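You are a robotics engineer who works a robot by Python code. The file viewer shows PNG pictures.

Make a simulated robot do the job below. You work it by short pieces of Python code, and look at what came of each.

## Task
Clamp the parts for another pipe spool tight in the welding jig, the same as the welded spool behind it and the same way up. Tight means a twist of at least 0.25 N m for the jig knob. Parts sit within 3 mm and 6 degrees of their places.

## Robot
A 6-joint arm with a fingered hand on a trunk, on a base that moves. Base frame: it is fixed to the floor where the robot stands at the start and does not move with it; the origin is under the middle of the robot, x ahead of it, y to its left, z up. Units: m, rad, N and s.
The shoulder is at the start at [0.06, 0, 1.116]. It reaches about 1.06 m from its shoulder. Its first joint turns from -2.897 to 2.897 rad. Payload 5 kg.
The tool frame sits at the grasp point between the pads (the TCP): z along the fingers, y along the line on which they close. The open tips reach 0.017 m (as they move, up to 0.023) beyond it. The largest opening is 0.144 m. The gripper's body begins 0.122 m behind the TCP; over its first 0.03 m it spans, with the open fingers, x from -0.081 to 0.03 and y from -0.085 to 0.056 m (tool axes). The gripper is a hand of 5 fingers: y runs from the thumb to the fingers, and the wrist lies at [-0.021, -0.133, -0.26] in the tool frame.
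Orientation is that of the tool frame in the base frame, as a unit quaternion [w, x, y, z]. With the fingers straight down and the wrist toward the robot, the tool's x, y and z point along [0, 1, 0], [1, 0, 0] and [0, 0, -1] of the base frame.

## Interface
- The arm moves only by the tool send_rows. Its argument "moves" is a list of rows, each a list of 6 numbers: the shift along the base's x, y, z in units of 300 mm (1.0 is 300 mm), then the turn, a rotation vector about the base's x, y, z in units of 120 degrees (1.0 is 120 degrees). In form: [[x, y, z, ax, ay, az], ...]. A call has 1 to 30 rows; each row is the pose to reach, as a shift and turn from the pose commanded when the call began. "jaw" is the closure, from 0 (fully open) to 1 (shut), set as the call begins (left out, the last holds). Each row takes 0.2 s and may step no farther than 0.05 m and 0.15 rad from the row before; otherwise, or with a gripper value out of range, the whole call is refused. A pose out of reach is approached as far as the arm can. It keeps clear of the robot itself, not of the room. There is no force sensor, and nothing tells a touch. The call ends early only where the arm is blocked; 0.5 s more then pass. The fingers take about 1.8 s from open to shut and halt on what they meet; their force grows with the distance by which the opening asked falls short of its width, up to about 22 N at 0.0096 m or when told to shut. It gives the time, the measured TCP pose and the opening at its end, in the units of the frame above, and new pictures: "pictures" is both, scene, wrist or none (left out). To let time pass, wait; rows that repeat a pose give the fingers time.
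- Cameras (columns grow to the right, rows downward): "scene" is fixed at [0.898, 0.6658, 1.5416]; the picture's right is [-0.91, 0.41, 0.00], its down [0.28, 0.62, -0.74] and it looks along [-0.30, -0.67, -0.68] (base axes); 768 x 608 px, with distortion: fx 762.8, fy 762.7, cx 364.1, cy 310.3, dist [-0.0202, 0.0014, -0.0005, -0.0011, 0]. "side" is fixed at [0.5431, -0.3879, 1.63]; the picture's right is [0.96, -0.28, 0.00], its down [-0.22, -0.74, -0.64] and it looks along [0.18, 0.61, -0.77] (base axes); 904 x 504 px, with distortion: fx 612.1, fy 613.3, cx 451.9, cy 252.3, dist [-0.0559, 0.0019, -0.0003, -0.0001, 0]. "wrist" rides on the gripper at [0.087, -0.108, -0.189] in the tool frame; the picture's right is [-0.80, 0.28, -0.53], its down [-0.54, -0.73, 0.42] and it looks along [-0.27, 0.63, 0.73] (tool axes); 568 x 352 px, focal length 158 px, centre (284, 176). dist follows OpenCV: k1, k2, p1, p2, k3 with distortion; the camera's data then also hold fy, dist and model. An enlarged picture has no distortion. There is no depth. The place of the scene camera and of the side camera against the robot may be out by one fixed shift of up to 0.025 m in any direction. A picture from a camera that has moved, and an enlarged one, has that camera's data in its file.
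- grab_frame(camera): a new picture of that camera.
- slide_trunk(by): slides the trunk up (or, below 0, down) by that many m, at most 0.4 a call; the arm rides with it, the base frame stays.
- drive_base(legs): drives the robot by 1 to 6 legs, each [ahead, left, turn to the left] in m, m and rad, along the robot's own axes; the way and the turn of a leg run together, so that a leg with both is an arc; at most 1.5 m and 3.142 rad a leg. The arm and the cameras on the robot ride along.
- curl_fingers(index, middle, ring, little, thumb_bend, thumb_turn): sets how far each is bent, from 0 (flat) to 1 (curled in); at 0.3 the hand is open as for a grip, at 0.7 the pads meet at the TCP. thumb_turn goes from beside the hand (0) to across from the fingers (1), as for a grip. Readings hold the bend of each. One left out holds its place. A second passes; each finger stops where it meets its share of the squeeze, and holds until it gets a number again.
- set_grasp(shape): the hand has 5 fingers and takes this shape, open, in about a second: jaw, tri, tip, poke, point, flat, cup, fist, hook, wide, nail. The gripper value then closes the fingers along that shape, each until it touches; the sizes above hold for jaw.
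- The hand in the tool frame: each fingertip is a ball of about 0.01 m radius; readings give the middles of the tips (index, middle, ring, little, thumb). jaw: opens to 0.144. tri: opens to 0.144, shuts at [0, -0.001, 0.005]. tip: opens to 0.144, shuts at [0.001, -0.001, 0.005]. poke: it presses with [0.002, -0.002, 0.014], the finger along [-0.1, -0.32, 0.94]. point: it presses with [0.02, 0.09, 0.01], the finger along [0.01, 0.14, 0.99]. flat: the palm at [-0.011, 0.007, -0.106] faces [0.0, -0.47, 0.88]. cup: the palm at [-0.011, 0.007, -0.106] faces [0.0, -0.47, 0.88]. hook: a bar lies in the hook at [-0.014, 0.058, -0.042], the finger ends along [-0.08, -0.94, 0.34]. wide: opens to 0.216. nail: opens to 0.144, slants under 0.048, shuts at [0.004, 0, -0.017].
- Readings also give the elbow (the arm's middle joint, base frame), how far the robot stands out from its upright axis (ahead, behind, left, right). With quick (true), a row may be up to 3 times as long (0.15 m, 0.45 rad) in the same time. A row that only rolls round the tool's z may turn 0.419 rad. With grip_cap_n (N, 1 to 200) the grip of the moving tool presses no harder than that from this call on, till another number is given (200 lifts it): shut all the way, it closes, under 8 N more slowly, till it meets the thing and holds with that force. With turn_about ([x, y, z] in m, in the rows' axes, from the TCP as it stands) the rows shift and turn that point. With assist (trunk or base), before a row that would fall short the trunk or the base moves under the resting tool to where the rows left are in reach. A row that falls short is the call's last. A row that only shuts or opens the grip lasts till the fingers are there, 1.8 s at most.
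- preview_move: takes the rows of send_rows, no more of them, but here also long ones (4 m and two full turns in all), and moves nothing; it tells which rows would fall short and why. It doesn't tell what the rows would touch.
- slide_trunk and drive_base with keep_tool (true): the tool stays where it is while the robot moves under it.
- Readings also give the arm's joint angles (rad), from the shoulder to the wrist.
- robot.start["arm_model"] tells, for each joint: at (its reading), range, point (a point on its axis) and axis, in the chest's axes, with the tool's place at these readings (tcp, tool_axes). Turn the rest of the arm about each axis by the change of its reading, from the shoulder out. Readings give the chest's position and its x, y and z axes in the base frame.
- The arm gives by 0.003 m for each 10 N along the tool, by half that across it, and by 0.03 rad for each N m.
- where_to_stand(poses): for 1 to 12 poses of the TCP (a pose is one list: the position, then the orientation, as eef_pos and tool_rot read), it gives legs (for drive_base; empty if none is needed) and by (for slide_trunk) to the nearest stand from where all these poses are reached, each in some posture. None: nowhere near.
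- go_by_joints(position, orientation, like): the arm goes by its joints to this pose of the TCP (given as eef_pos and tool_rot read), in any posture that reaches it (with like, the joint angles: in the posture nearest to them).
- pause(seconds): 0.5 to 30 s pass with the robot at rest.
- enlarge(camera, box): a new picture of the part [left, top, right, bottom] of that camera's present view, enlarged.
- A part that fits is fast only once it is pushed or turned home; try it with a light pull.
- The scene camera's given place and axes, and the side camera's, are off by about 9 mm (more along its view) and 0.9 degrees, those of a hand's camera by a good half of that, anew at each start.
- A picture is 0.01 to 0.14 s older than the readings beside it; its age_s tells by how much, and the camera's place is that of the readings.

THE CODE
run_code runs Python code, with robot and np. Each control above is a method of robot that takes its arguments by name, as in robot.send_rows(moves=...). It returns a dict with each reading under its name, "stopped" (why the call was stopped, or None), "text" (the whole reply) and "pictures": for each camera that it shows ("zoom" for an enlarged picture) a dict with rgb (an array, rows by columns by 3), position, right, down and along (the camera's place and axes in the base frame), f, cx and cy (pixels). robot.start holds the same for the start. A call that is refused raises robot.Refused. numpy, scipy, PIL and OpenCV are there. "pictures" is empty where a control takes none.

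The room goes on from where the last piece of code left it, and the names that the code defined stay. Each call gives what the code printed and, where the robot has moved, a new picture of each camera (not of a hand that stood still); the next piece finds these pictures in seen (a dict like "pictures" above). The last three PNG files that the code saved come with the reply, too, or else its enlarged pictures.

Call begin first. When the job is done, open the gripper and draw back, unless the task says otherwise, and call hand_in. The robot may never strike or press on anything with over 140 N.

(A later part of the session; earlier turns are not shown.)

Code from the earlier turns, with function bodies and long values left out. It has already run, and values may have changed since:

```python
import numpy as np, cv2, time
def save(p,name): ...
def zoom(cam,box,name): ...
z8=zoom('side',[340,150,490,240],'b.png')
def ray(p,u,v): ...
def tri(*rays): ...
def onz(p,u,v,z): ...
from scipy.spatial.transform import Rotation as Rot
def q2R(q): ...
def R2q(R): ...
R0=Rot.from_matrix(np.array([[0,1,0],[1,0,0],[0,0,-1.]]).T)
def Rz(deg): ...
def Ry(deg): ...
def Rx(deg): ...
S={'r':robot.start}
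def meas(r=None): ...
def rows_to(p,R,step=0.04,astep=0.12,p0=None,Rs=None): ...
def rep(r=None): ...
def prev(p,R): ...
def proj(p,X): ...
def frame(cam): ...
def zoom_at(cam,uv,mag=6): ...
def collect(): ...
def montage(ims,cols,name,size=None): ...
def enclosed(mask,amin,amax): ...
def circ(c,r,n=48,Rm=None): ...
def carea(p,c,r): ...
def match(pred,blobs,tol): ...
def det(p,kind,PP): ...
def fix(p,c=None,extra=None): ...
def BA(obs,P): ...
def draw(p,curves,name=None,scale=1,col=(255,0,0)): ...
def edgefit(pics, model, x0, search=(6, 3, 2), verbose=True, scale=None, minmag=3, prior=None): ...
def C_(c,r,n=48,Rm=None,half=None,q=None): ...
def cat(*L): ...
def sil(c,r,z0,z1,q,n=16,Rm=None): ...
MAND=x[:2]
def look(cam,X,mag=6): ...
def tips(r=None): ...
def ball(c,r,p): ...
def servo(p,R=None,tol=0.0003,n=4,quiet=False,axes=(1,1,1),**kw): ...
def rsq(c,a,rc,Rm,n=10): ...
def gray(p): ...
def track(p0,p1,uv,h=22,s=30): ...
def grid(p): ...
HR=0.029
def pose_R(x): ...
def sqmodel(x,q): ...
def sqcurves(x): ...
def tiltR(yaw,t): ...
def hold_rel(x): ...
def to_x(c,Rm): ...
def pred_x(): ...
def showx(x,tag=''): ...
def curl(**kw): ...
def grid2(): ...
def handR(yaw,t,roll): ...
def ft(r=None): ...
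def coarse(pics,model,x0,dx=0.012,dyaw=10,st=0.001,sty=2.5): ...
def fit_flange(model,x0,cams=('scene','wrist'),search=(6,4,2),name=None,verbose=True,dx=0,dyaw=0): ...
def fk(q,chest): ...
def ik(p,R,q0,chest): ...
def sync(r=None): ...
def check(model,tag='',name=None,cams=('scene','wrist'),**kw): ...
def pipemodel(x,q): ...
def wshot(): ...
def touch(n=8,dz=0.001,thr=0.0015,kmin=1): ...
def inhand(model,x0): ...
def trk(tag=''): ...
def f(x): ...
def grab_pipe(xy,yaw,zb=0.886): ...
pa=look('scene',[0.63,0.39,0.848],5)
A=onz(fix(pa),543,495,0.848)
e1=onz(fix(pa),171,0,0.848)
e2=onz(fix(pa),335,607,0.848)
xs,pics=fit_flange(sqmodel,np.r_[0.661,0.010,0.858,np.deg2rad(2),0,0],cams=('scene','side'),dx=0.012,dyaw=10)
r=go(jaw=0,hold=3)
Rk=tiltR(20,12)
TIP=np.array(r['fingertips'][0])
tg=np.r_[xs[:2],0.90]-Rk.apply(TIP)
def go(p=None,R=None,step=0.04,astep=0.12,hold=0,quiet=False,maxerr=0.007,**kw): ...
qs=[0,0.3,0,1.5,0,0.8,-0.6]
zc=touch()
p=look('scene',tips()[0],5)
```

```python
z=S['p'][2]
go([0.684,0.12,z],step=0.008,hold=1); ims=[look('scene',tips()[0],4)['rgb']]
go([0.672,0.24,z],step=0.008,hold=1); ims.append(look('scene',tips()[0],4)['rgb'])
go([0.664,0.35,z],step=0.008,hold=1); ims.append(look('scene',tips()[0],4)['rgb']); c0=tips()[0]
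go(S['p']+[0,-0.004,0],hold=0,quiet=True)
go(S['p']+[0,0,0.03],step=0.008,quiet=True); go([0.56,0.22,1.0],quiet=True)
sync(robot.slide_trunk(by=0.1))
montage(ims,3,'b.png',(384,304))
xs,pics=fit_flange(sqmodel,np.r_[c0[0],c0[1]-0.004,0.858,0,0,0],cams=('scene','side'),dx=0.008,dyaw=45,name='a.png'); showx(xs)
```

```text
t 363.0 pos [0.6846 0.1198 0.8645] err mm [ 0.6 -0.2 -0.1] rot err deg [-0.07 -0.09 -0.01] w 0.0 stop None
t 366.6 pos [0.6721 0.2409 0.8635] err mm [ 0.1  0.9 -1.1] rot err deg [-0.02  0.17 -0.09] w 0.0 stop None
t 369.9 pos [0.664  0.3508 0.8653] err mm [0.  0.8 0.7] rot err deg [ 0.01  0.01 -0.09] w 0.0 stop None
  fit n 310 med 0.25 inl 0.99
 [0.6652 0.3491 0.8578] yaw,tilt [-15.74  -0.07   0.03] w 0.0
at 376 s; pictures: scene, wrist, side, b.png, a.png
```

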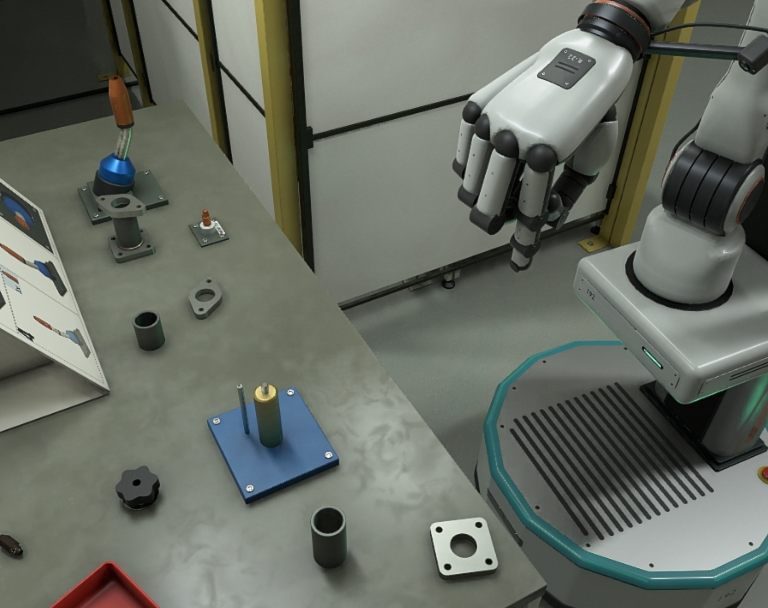

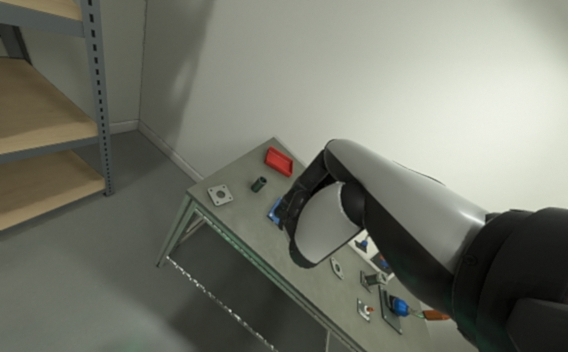

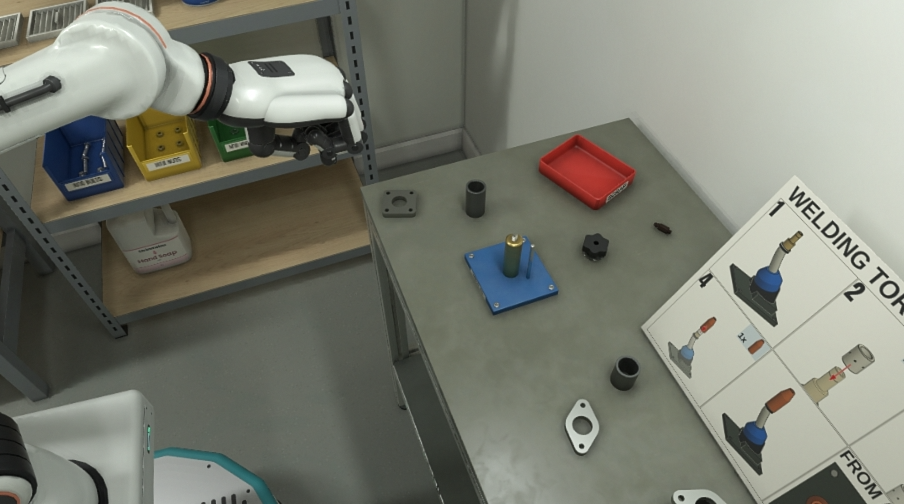

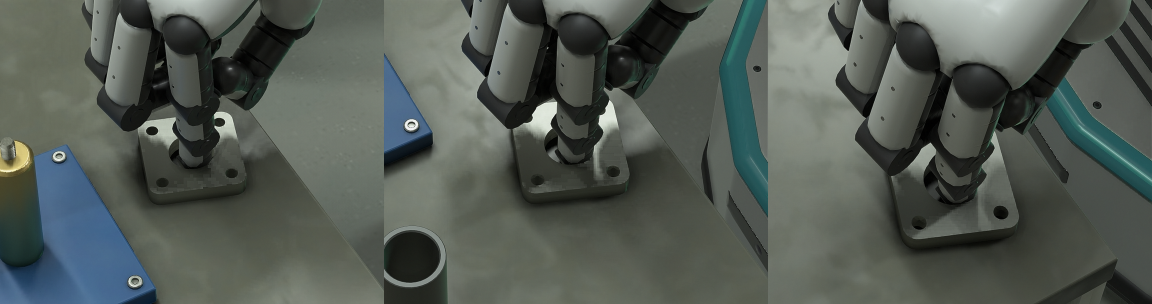

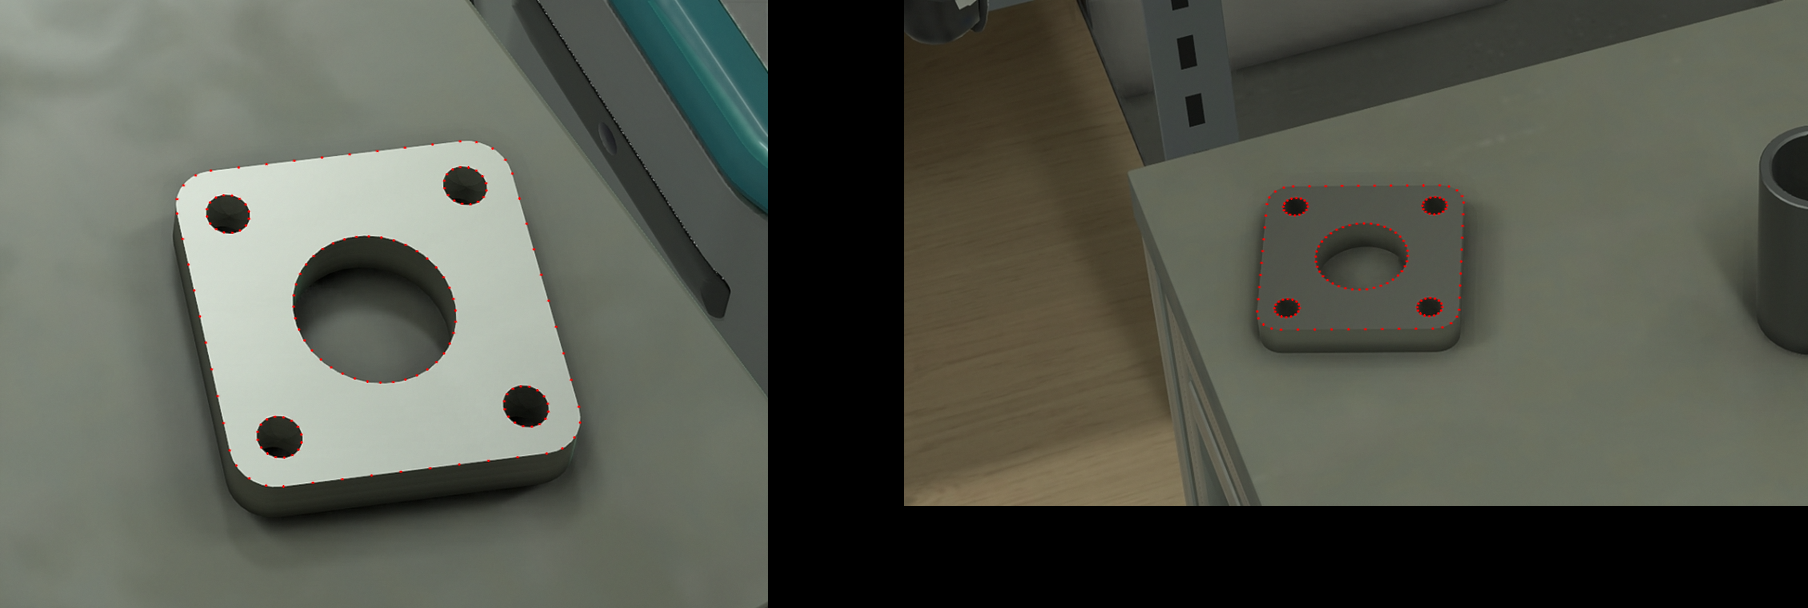

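```python
A=np.array([0.6076,0.4137]); U=Rz(4.6).apply([1,0,0])[:2]; V=Rz(4.6).apply([0,-1,0])[:2]
def uv(p): return np.round([(np.array(p[:2])-A)@U*1000,(np.array(p[:2])-A)@V*1000],1)
CT=A+0.013*U+0.013*V; print(CT)
S['r']=robot.set_grasp(shape='tri')
xs[3]+=np.pi/2; yaw=np.rad2deg(xs[3]); Rg=tiltR(yaw,1.2)
tg=np.r_[xs[:2],0]-Rg.apply([0.001,-0.0005,0.006]); tg[2]=0.868
print(prev(tg+[0,0,0.08],Rg))
go(tg+[0,0,0.08],Rg,jaw=0.48,quiet=True); go(tg+[0,0,0.02],hold=1,quiet=True); servo(tg+[0,0,0.02],Rg,tol=0.0007,n=2)
go(S['p']+[0,0,-0.018],step=0.005,hold=1); zc=touch(); go([S['p'][0],S['p'][1],zc+0.0005],hold=1)
go(jaw=0.625,hold=5,grip_cap_n=5); ft()
d=CT-xs[:2]
go(S['p']+np.r_[d*0.7,0],Rz(57.6-yaw)*S['R'],step=0.003,astep=0.03,hold=1)
x0=np.r_[xs[:2]+d*0.7,0.858,np.deg2rad(57.6),0,0]
xs,pics=fit_flange(sqmodel,x0,dx=0.008,dyaw=7.5,name='a.png'); showx(xs); hold_rel(xs); print(S['rel'][0],uv(xs))
```

```text
[0.6216 0.4018]
every row is in reach
fingertips at the last pose, as now bent (base frame): [[0.676, 0.427, 0.944], [0.7, 0.421, 0.945], [0.699, 0.329, 1.026], [0.714, 0.323, 1.035], [0.645, 0.272, 0.944]]
servo [0.6648 0.3497 0.8873] err [-1.4  0.5 -0.7] [-0.25  0.2  -0.  ]
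t 383.2 pos [0.6664 0.3486 0.8705] err mm [ 0.8 -0.6  0.2] rot err deg [-0.19  0.41  0.09] w 0.0743 stop None
  touch 0.8693 [0.6655 0.3499 0.8683]
  touch 0.8683 [0.6652 0.3503 0.8681]
  touch 0.8673 [0.6671 0.3492 0.8673]
  touch 0.8663 [0.6663 0.3493 0.8671]
  touch 0.8653 [0.6663 0.3496 0.8669]
t 386.8 pos [0.6665 0.3493 0.8674] err mm [0.9 0.1 0. ] rot err deg [-0.3   0.42  0.07] w 0.0746 stop None
t 389.3 pos [0.6671 0.3497 0.8674] err mm [1.5 0.5 0. ] rot err deg [-0.09  0.28 -0.05] w 0.0539 stop None
w 0.0539 [0.55, 0.55, 0.96, 0.97, 0.55, 1.0] [[0.0133, 0.0366, 0.0056], [-0.0116, 0.0368, 0.0047], [-0.0003, -0.0377, 0.0028]]
t 392.9 pos [0.6357 0.3882 0.8682] err mm [0.6 2.2 0.8] rot err deg [-0.24  0.63  0.22] w 0.0536 stop None
  fit n 68 med 0.92 inl 0.54
 [0.6379 0.3883 0.859 ] yaw,tilt [57.72 -0.74  2.4 ] w 0.0536
[-0.0019  0.0011  0.0092] [28.2 27.8]
at 393 s; pictures: scene, wrist, side, a.png
```

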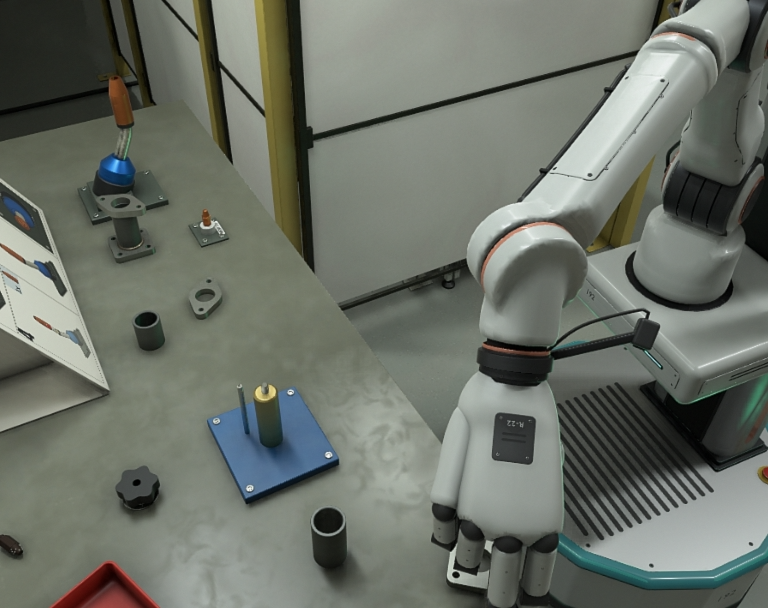

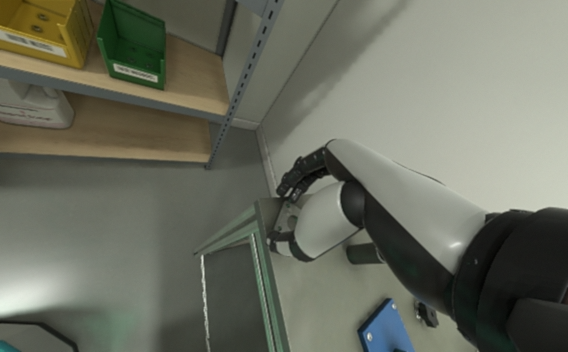

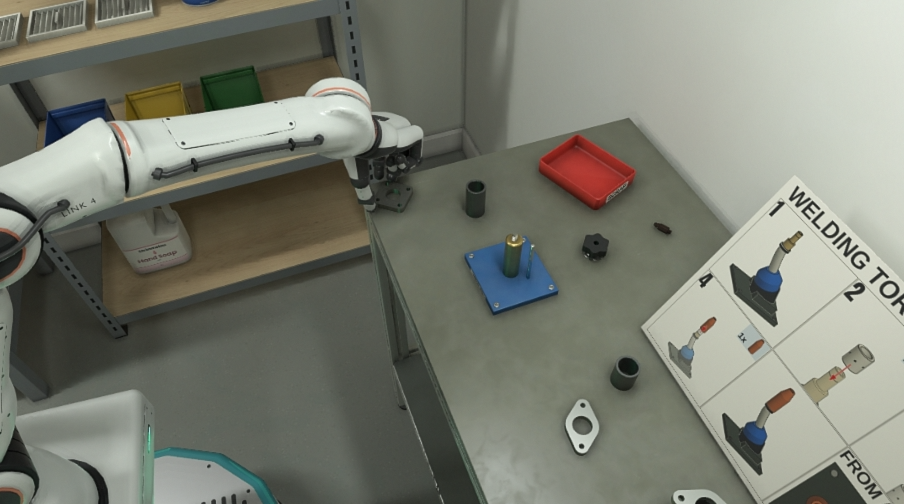

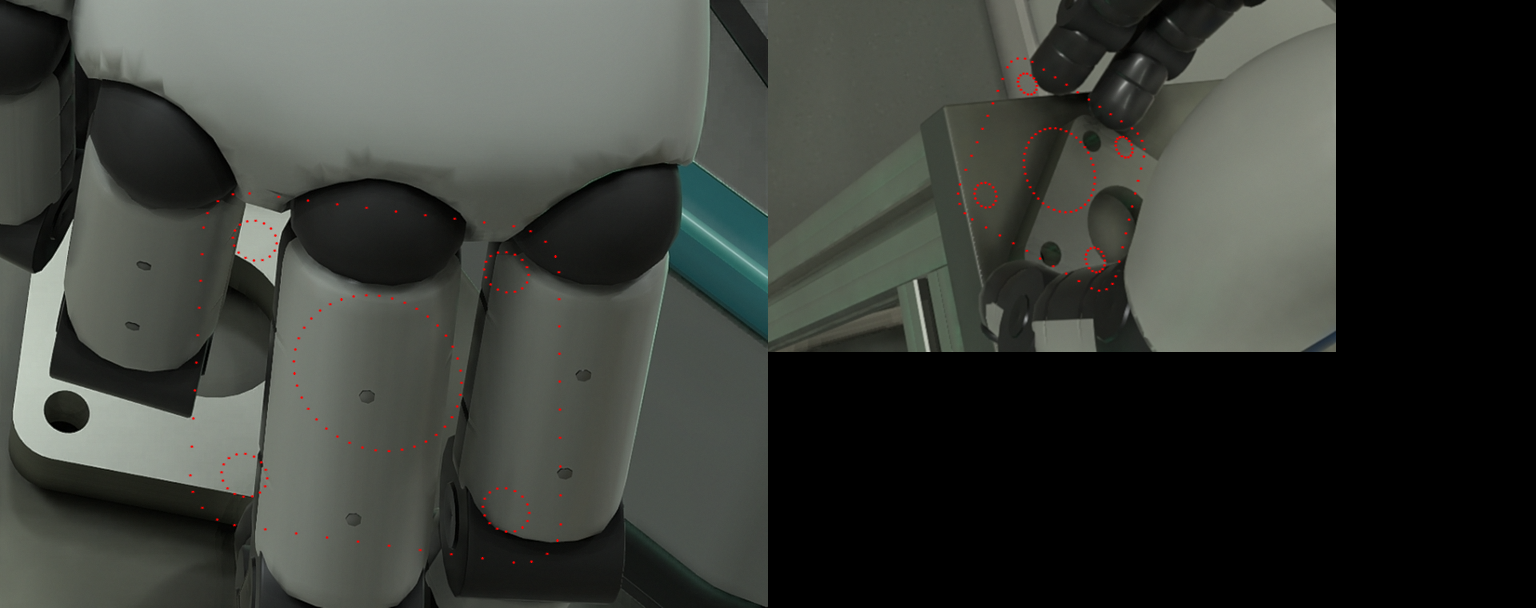

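```python
go(jaw=0.5,hold=2,quiet=True); go(S['p']+[0,0,0.04],step=0.01,quiet=True)
PARK=np.array([0.55,0.27,1.0])
go(PARK,tiltR(20,12),quiet=True)
xs,pics=fit_flange(sqmodel,np.r_[0.660,0.368,0.858,np.deg2rad(52),0,0],cams=('scene','side'),dx=0.012,dyaw=15); showx(xs); print(uv(xs))
r=S['r']=robot.set_grasp(shape='poke'); go(jaw=0,hold=3,quiet=True)
TIP=np.array([0.003,0.001,0.0045])
def poke_in(c,Rk):
    tg=np.r_[c[:2],0.861]-Rk.apply(TIP); go(tg+[0,0,0.08],Rk,quiet=True); go(tg+[0,0,0.02],hold=1,quiet=True); servo(tg+[0,0,0.02],Rk,tol=0.001,n=1,quiet=True)
    go(S['p']+[0,0,-0.0198],step=0.005,hold=1,quiet=True); print('tip',tips()[0])
Rk=tiltR(15,16)
poke_in(xs,Rk)
d=CT-xs[:2]; n=d/np.linalg.norm(d)
go(S['p']+np.r_[d-n*0.008,0],step=0.003,hold=1)
x0=np.r_[CT-n*0.012,0.858,xs[3],0,0]
xs,pics=fit_flange(sqmodel,x0,cams=('scene','side','wrist'),dx=0.008,dyaw=20,name='a.png'); showx(xs); print(uv(xs),uv(tips()[0]))
```

```text
fit n 300 med 0.25 inl 0.98
 [0.6585 0.3689 0.8578] yaw,tilt [55.07 -0.06  0.03] w 0.0722
[47.1 48.8]
tip [0.6576 0.3669 0.8608]
t 408.0 pos [0.6243 0.3916 0.8667] err mm [-0.9 -0.   1.2] rot err deg [0.25 0.13 0.24] w 0.0 stop None
  fit n 264 med 0.53 inl 0.68
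 [0.6287 0.3925 0.858 ] yaw,tilt [57.25  0.8  -0.5 ] w 0.0
[19.3 22.8] [14.1 20.5]
at 408 s; pictures: scene, wrist, side
```

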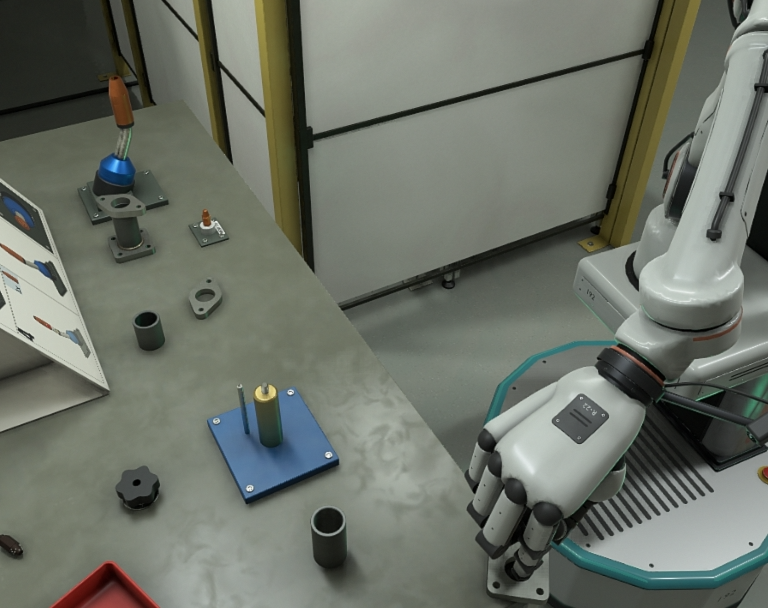

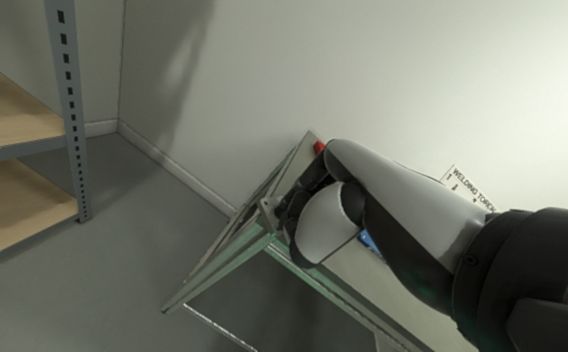

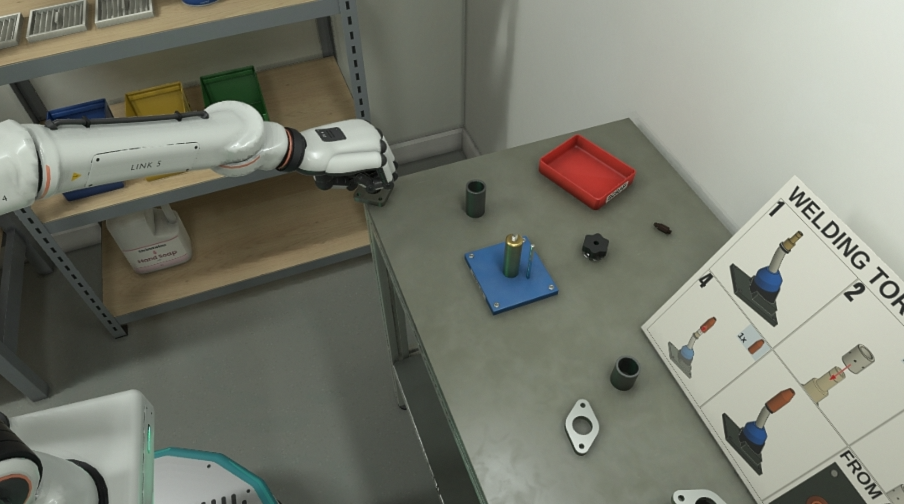

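```python
for k in range(2):
    e=np.array([14.3,14.3])-uv(xs)
    if np.linalg.norm(e)<1.5: break
    d=(e[0]*U+e[1]*V)/1000*(0.85 if k==0 else 1)
    go(S['p']+np.r_[d,0],step=0.002,hold=1,quiet=True); xs[:2]+=d
    xs,pics=fit_flange(sqmodel,xs,cams=('scene','side'),dx=0.004,dyaw=5,name='a.png'); showx(xs); print(uv(xs),uv(tips()[0]))
```

```text
fit n 194 med 0.31 inl 0.85
 [0.624  0.3981 0.8578] yaw,tilt [58.37 -0.41  0.1 ] w 0.0
[15.1 16.9] [14.3 11.7]
  fit n 189 med 0.36 inl 0.85
 [0.6228 0.4005 0.8579] yaw,tilt [59.03  0.16 -0.09] w 0.0
[14.1 14.4] [12.9 10. ]
at 410 s; pictures: scene, wrist, side, a.png
```

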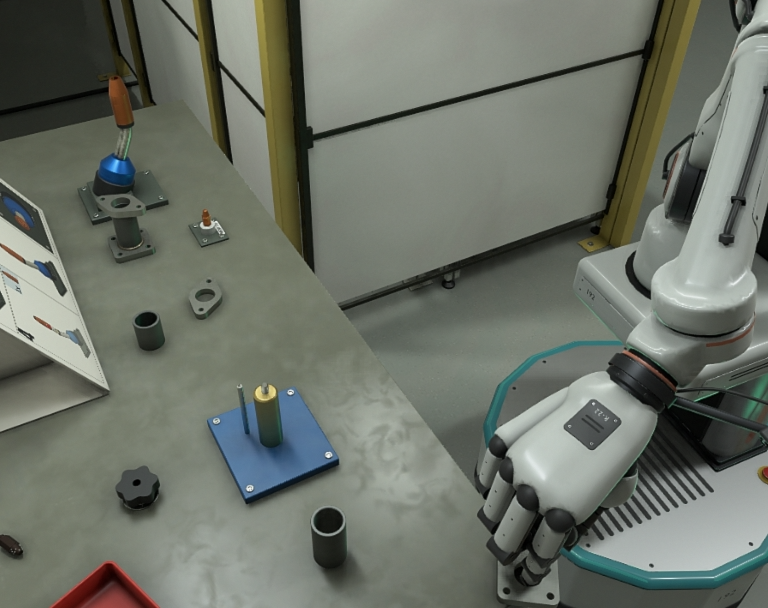

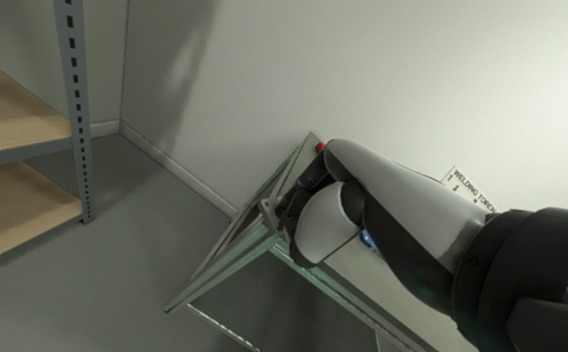

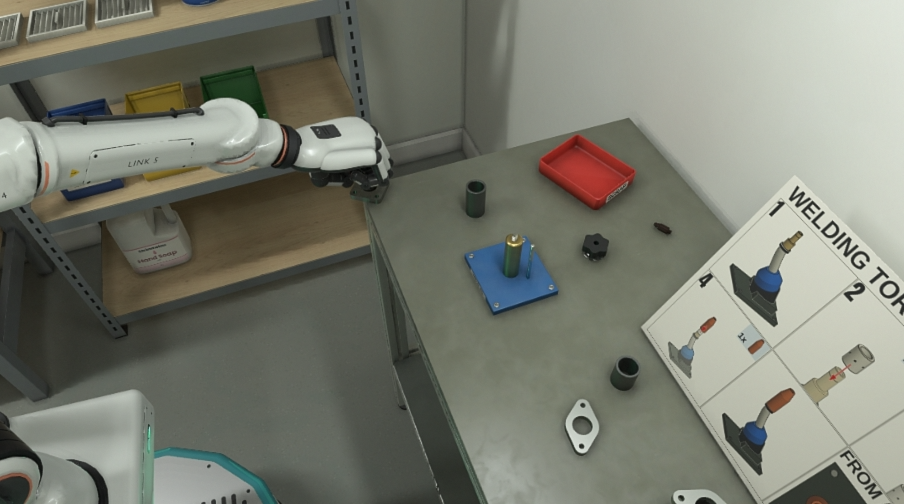

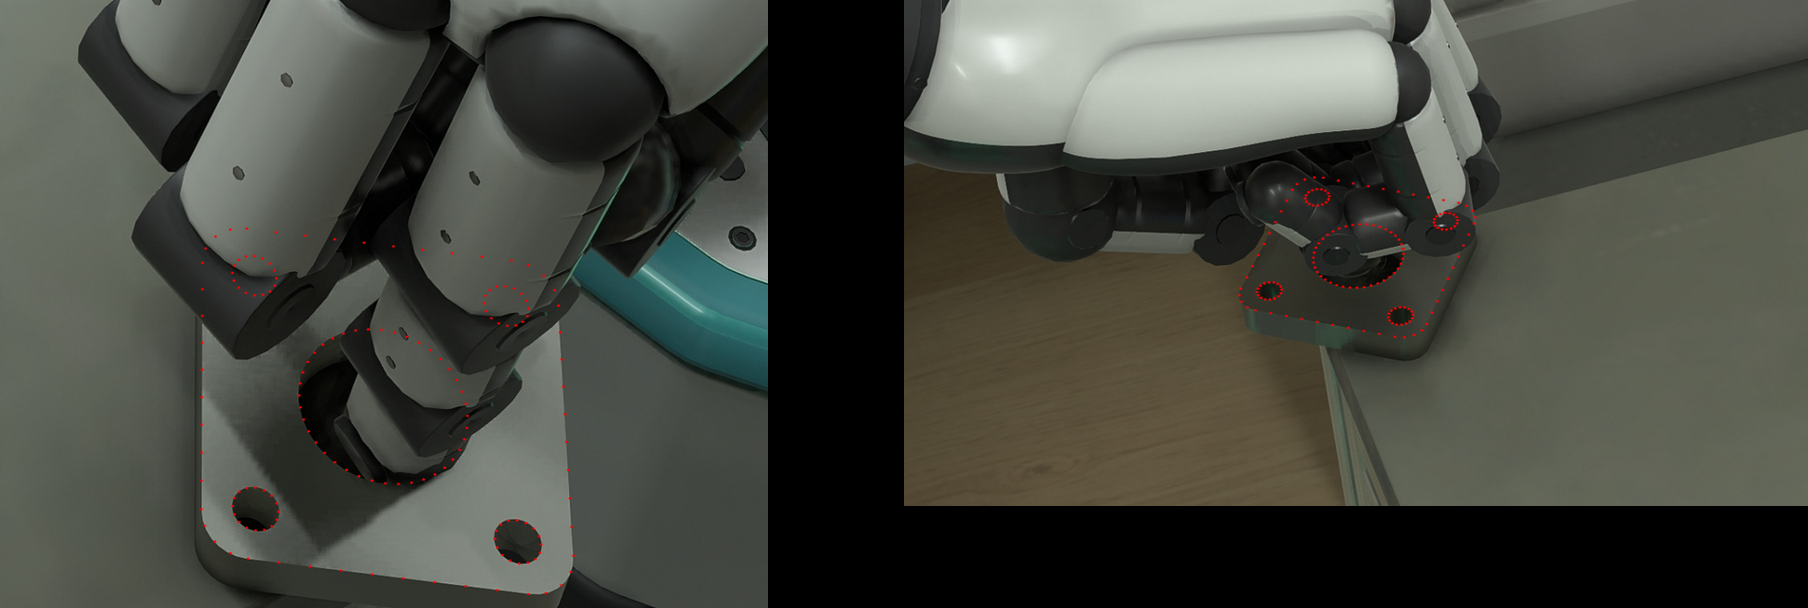

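```python
go(S['p']+np.r_[(0.7*U+2.8*V)/1000,0],hold=1,quiet=True); go(S['p']+[0,0,0.02],step=0.004,quiet=True); go(S['p']+[0,0,0.08],quiet=True)
S['r']=robot.set_grasp(shape='tri'); go(PARK,jaw=0.47,quiet=True)
xs,pics=fit_flange(sqmodel,xs,cams=('scene','side'),dx=0.004,dyaw=5); showx(xs); print(uv(xs))
yaw=np.rad2deg(xs[3]); Rg=handR(yaw,1.2,-3.5)
MID=np.array([-0.001,-0.0003,0.005])
tg=np.r_[xs[:2],0.854]-Rg.apply(MID); print(tg)
go(tg+[0,0,0.08],Rg,quiet=True); go(tg+[0,0,0.02],hold=1,quiet=True); servo(tg+[0,0,0.02],Rg,tol=0.0007,n=2)
go(S['p']+[0,0,-0.02],step=0.004,hold=1); servo(tg,Rg,tol=0.0007,n=2)
print(tips()[[0,1,4]],[uv(t) for t in tips()[[0,1,4]]])
save(look('wrist',xs[:3],4),'a.png'); save(look('side',xs[:3],6),'b.png')
```

```text
fit n 282 med 0.26 inl 0.97
 [0.6228 0.4004 0.8578] yaw,tilt [59.16 -0.08  0.03] w 0.08
[14.1 14.5]
[0.6223 0.4009 0.8591]
servo [0.6209 0.4006 0.8795] err [-1.4 -0.3  0.4] [ 0.18 -0.13  0.17]
t 421.1 pos [0.6221 0.4    0.8594] err mm [ 0.8 -0.2 -0.1] rot err deg [-0.01  0.24  0.21] w 0.0765 stop None
servo [0.6224 0.4006 0.8596] err [ 0.1 -0.3  0.5] [-0.5   0.07 -0.54]
[[0.6373 0.4489 0.8552]
 [0.6584 0.4351 0.8545]
 [0.5973 0.3577 0.8541]] [array([ 32.4, -32.7]), array([ 52.3, -17.2]), array([-14.8,  55. ])]
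at 422 s; pictures: scene, wrist, side, a.png, b.png
```

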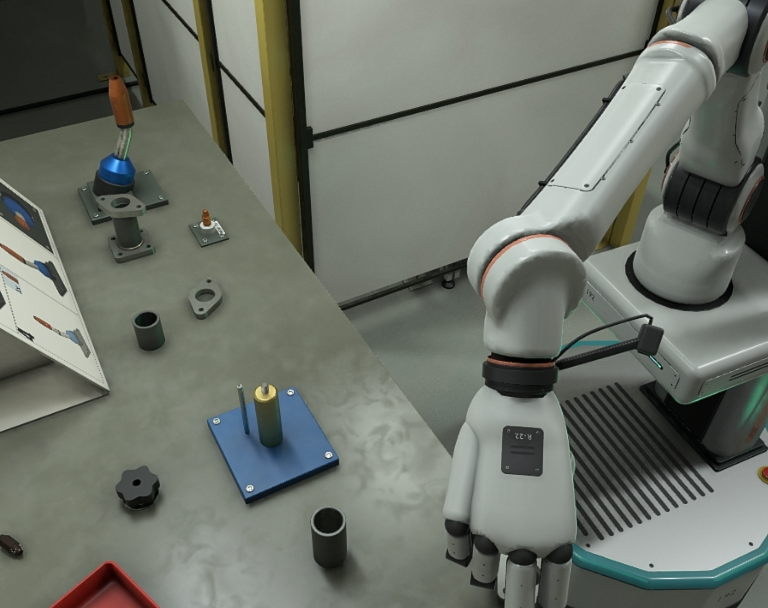

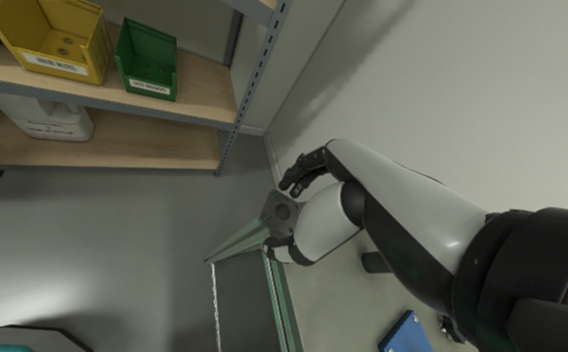

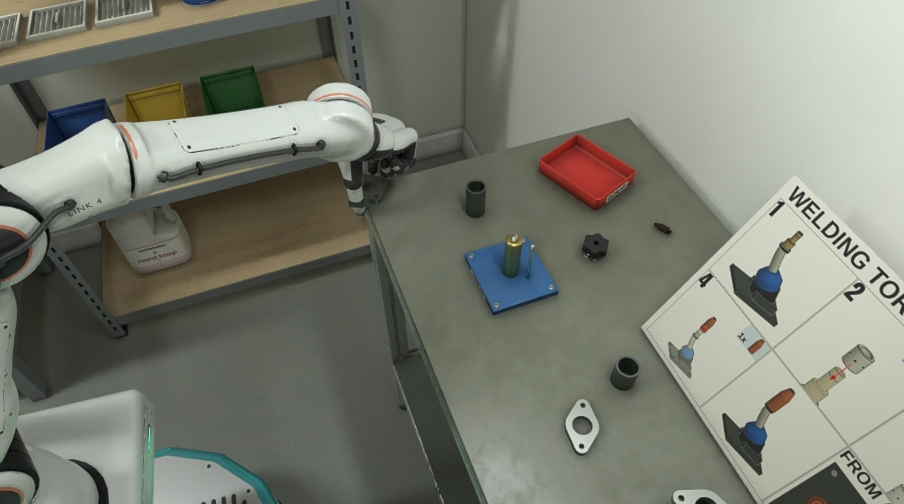

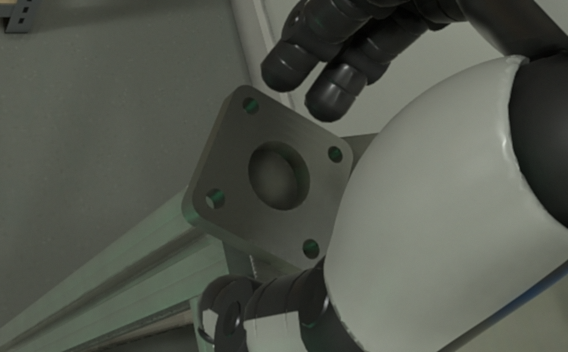

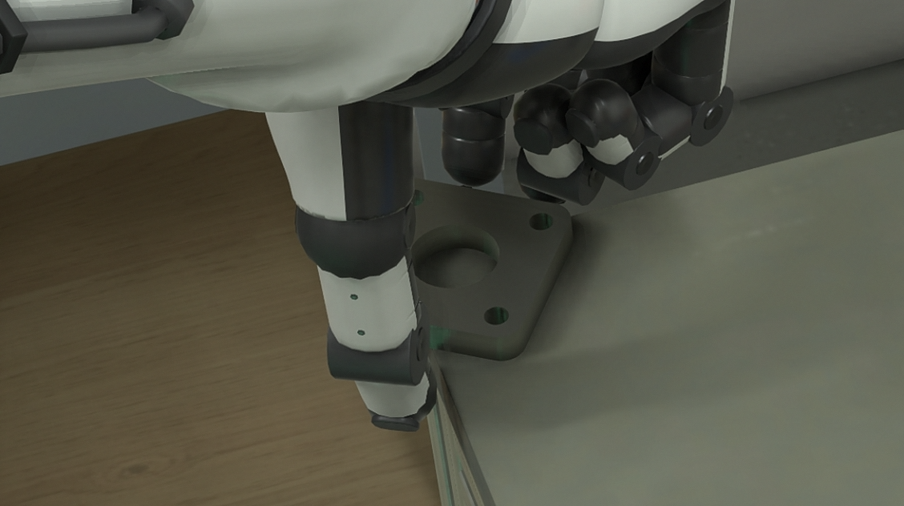

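```python
go(jaw=0.555,hold=3,quiet=True,grip_cap_n=4); ft()
go(jaw=1,hold=5,grip_cap_n=4,quiet=True); ft()
ref=wshot(); q=fix(ref); H=[proj(q,xs[:3]+pose_R(xs).apply(Rz(a).apply([HR,0,0])))[0] for a in (45,-45,135)]
go(jaw=1,hold=3,grip_cap_n=8,quiet=True); p=trk('8')
go(jaw=1,hold=3,grip_cap_n=13,quiet=True); p=trk('13')
if S['r']['width']>0.052:
    for k in range(3):
        go(S['p']+[0,0,0.002],hold=1,quiet=True); p=trk()
        if S['r']['width']<0.052: break
    S['r']=robot.pause(seconds=4); p=trk('wait')
save(p,'a.png'); save(look('side',xs[:3]),'b.png')
```

```text
w 0.0635 [0.52, 0.52, 0.95, 0.96, 0.53, 1.0] [[0.0124, 0.0417, 0.0062], [-0.0127, 0.0417, 0.0049], [0.0005, -0.0435, 0.003]]
w 0.0555 [0.55, 0.55, 1.0, 1.0, 0.54, 1.0] [[0.013, 0.0373, 0.0062], [-0.0117, 0.0386, 0.0046], [0.001, -0.0391, 0.004]]
8 426.5 0.8595 [[-0.32, -0.05], [-0.25, -0.7], [0.33, 0.71]] w 0.0538 [[0.013, 0.0373], [-0.012, 0.0371], [0.0009, -0.0378]]
13 427.4 0.8594 [[0.08, 0.44], [0.42, -0.46], [0.91, 1.04]] w 0.0525 [[0.0139, 0.0362], [-0.0123, 0.0378], [0.0002, -0.0381]]
 427.9 0.8606 [[-0.64, 0.43], [-0.11, -0.83], [0.26, 1.04]] w 0.0525 [[0.0139, 0.0362], [-0.0117, 0.0366], [0.0002, -0.0381]]
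 428.4 0.8623 [[-0.42, 1.02], [0.45, -1.36], [-0.36, 3.03]] w 0.0525 [[0.0139, 0.0362], [-0.0117, 0.0366], [0.0002, -0.0381]]
 429.2 0.865 [[-0.64, 0.97], [0.41, -1.33], [0.34, 3.02]] w 0.0525 [[0.0139, 0.0362], [-0.0117, 0.0366], [0.0002, -0.0381]]
wait 433.2 0.8649 [[-0.74, 0.38], [0.01, -0.99], [-1.36, 1.66]] w 0.0525 [[0.0139, 0.0362], [-0.0117, 0.0366], [0.0002, -0.0381]]
at 433 s; pictures: scene, wrist, side, a.png, b.png
```

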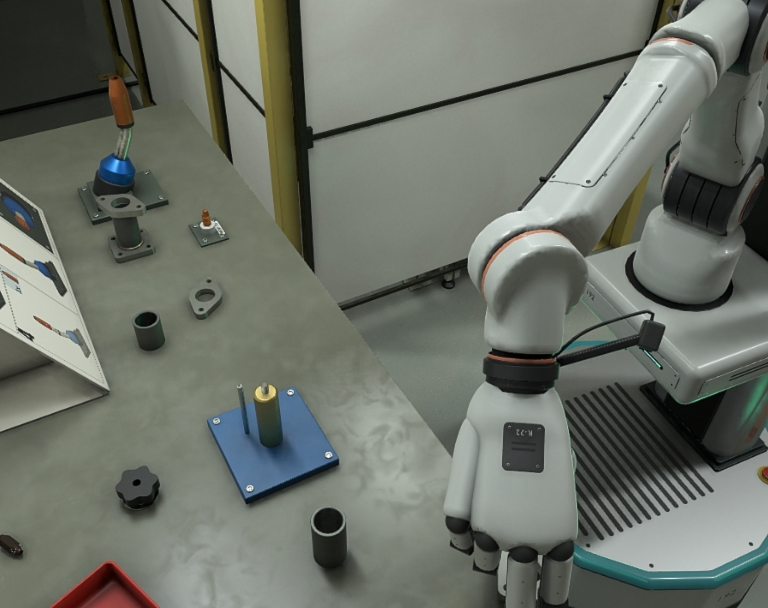

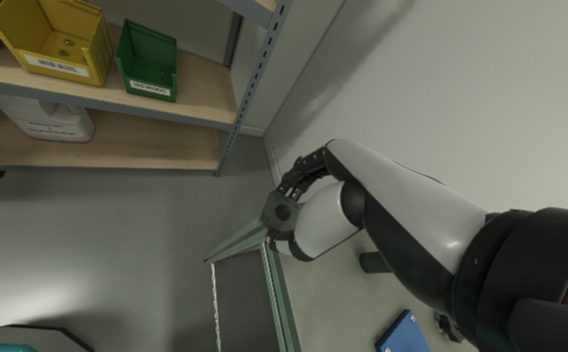

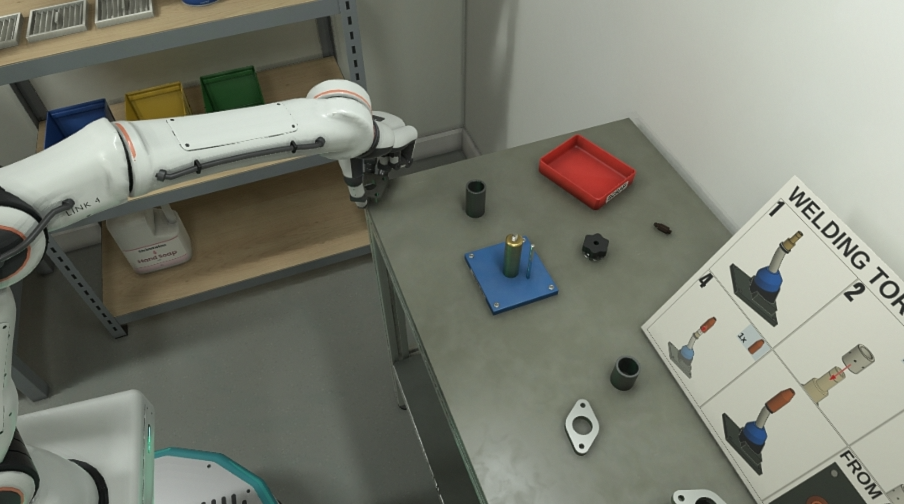

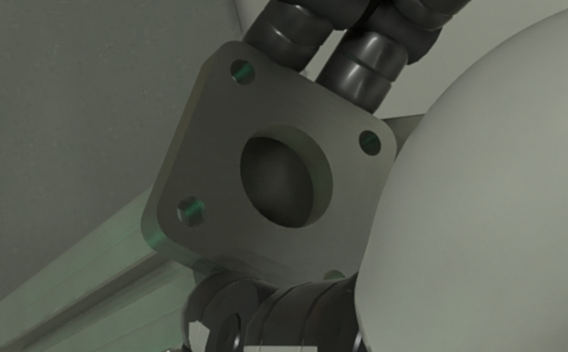

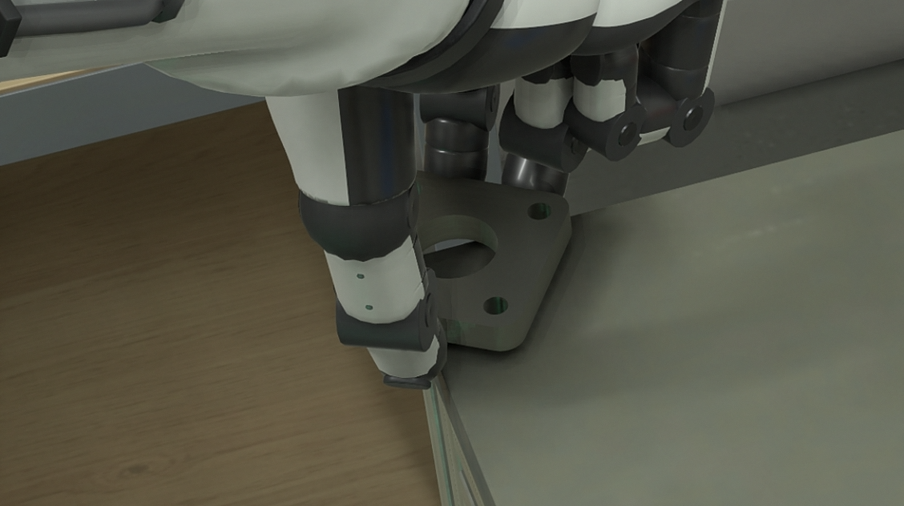

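```python
xs[2]+=0.0055; hold_rel(xs)
go(S['p']+[0,0,0.008],step=0.004,quiet=True); go(S['p']+[0.055,-0.06,0.002],step=0.008,hold=1,quiet=True); p=trk()
if S['r']['width']>0.051:
    go(S['p']+[0.005,-0.09,0],Rz(-54)*S['R'],step=0.008,astep=0.06,hold=1); p=trk()
    xs=check(sqmodel,'low',name='a.png',cams=('scene','wrist'),dx=0.003)
```

```text
436.9 0.875 [[1.11, 1.68], [0.76, 1.07], [-5.3, 2.96]] w 0.053 [[0.0114, 0.0365], [-0.0134, 0.0357], [0.0005, -0.0385]]
t 440.6 pos [0.6821 0.2504 0.8753] err mm [0.3 0.7 0. ] rot err deg [ 0.27  0.25 -0.14] w 0.053 stop None
 440.6 0.8753 [[1.75, 2.41], [0.73, 1.63], [-3.63, 4.06]] w 0.053 [[0.0114, 0.0365], [-0.0134, 0.0357], [0.0005, -0.0385]]
low [0.681  0.2494 0.8724] yaw,tilt [ 5.51  0.83 -0.27] w 0.053 rel [-1.1 -1.2  2.8] [ 0.0365  0.0357 -0.0385]
at 441 s; pictures: scene, wrist, side, a.png
```

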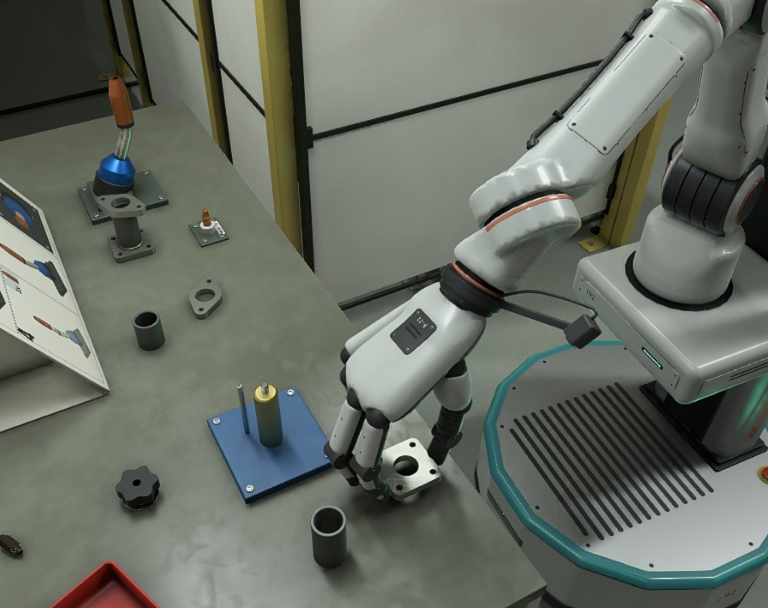

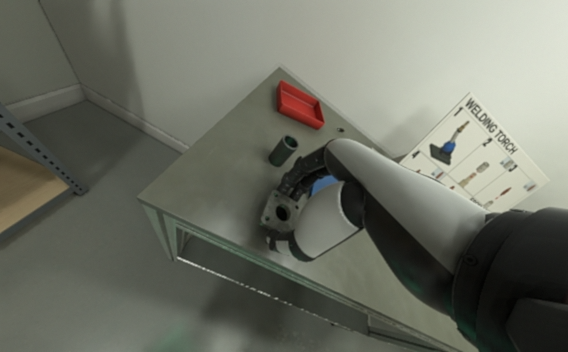

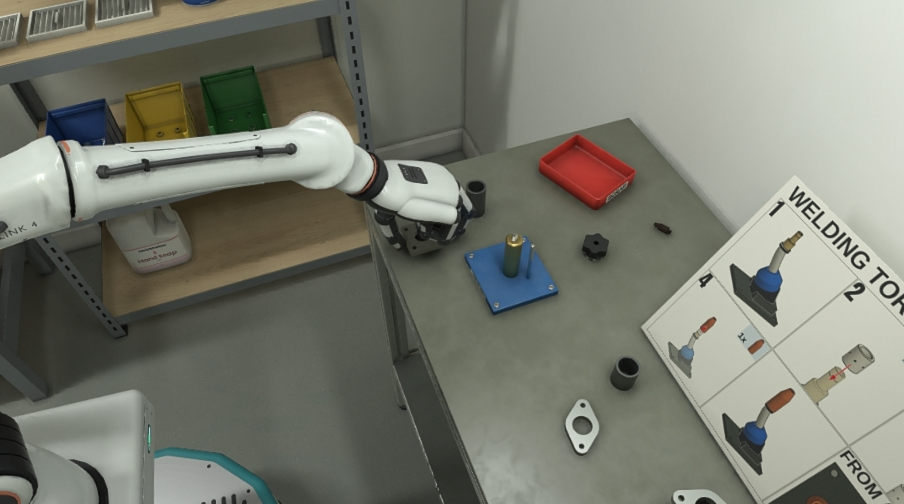

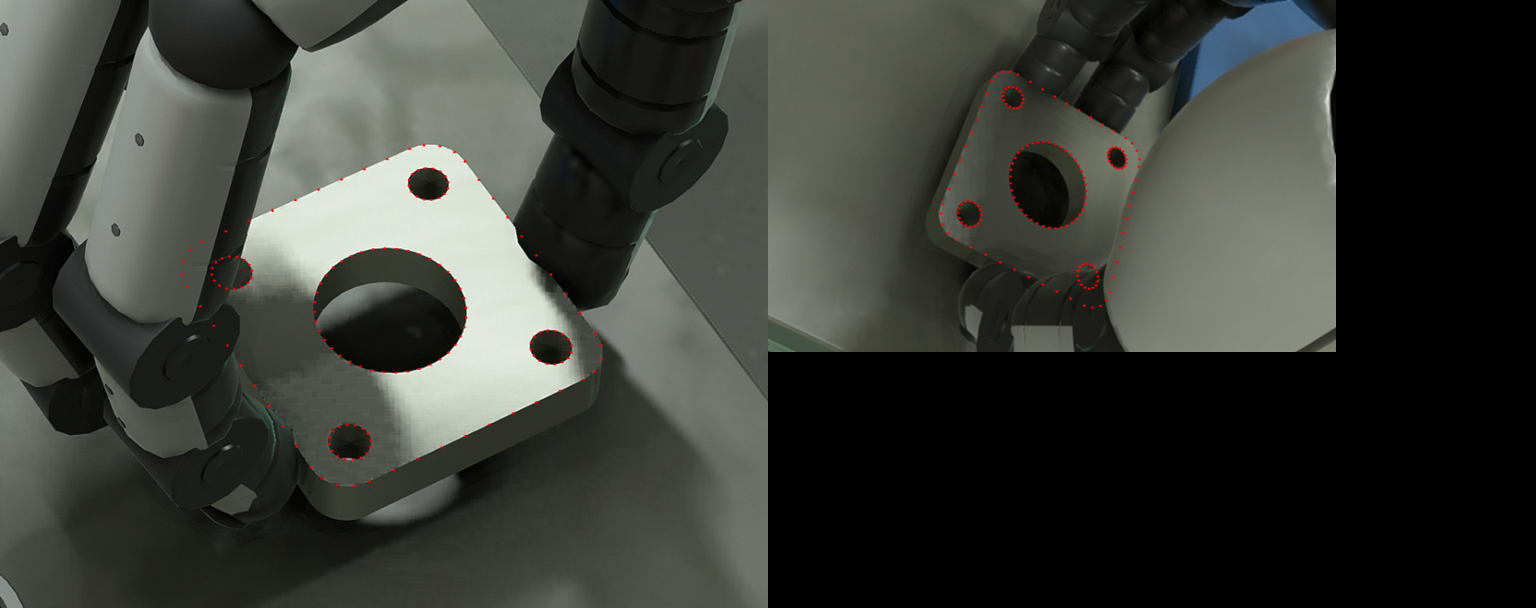

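```python
go(jaw=1,hold=2,grip_cap_n=17,quiet=True); p=trk('17')
def move_part(c,yawdeg,step=0.02,astep=0.06,hold=1,level=True,x=None,gain=1.0):
    x=pred_x() if x is None else x
    dR=Rz(yawdeg)*pose_R(x).inv() if level else Rz(yawdeg-np.rad2deg(x[3]))
    pm,Rm=meas(); newp=np.array(c)+dR.apply(pm-x[:3])
    return go(S['p']+(newp-pm)*gain,dR*S['R'],step=step,astep=astep,hold=hold,quiet=True)
YS=-40.125+45
move_part([0.70,0.22,0.975],YS,step=0.015); p=trk('up')
move_part([*MAND,0.975],YS,step=0.015); p=trk('over')
xs=check(sqmodel,'over',dx=0.002)
move_part([*MAND,0.9505],YS,step=0.006); p=trk('near')
xs=check(sqmodel,'near',name='a.png'); print((xs[:2]-MAND)*1000)
```

```text
17 441.3 0.8754 [[0.41, 2.23], [-0.29, 0.32], [-3.77, 3.97]] w 0.051 [[0.0133, 0.0357], [-0.013, 0.0368], [0.0003, -0.0364]]
up 443.4 0.9788 [[0.41, 2.11], [-0.33, 0.33], [1.09, 1.98]] w 0.0509 [[0.0133, 0.0357], [-0.0131, 0.0363], [0.0003, -0.0364]]
over 445.6 0.9777 [[0.38, 1.53], [-0.38, 0.24], [-4.01, 3.79]] w 0.0509 [[0.0133, 0.0357], [-0.0131, 0.0363], [0.0003, -0.0364]]
over [0.7983 0.1484 0.9726] yaw,tilt [ 4.96 -0.43  0.33] w 0.0509 rel [-1.6 -1.6  5. ] [ 0.0357  0.0363 -0.0364]
near 447.0 0.9554 [[0.29, 1.12], [-0.32, 0.25], [-3.48, 2.42]] w 0.0516 [[0.0133, 0.0357], [-0.0131, 0.0363], [0.0003, -0.0364]]
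near [0.7986 0.1505 0.9516] yaw,tilt [ 5.34  0.12 -0.01] w 0.0516 rel [-0.7 -1.7  3.7] [ 0.0357  0.0363 -0.0364]
[0.1606 1.8589]
at 447 s; pictures: scene, wrist, side, a.png
```

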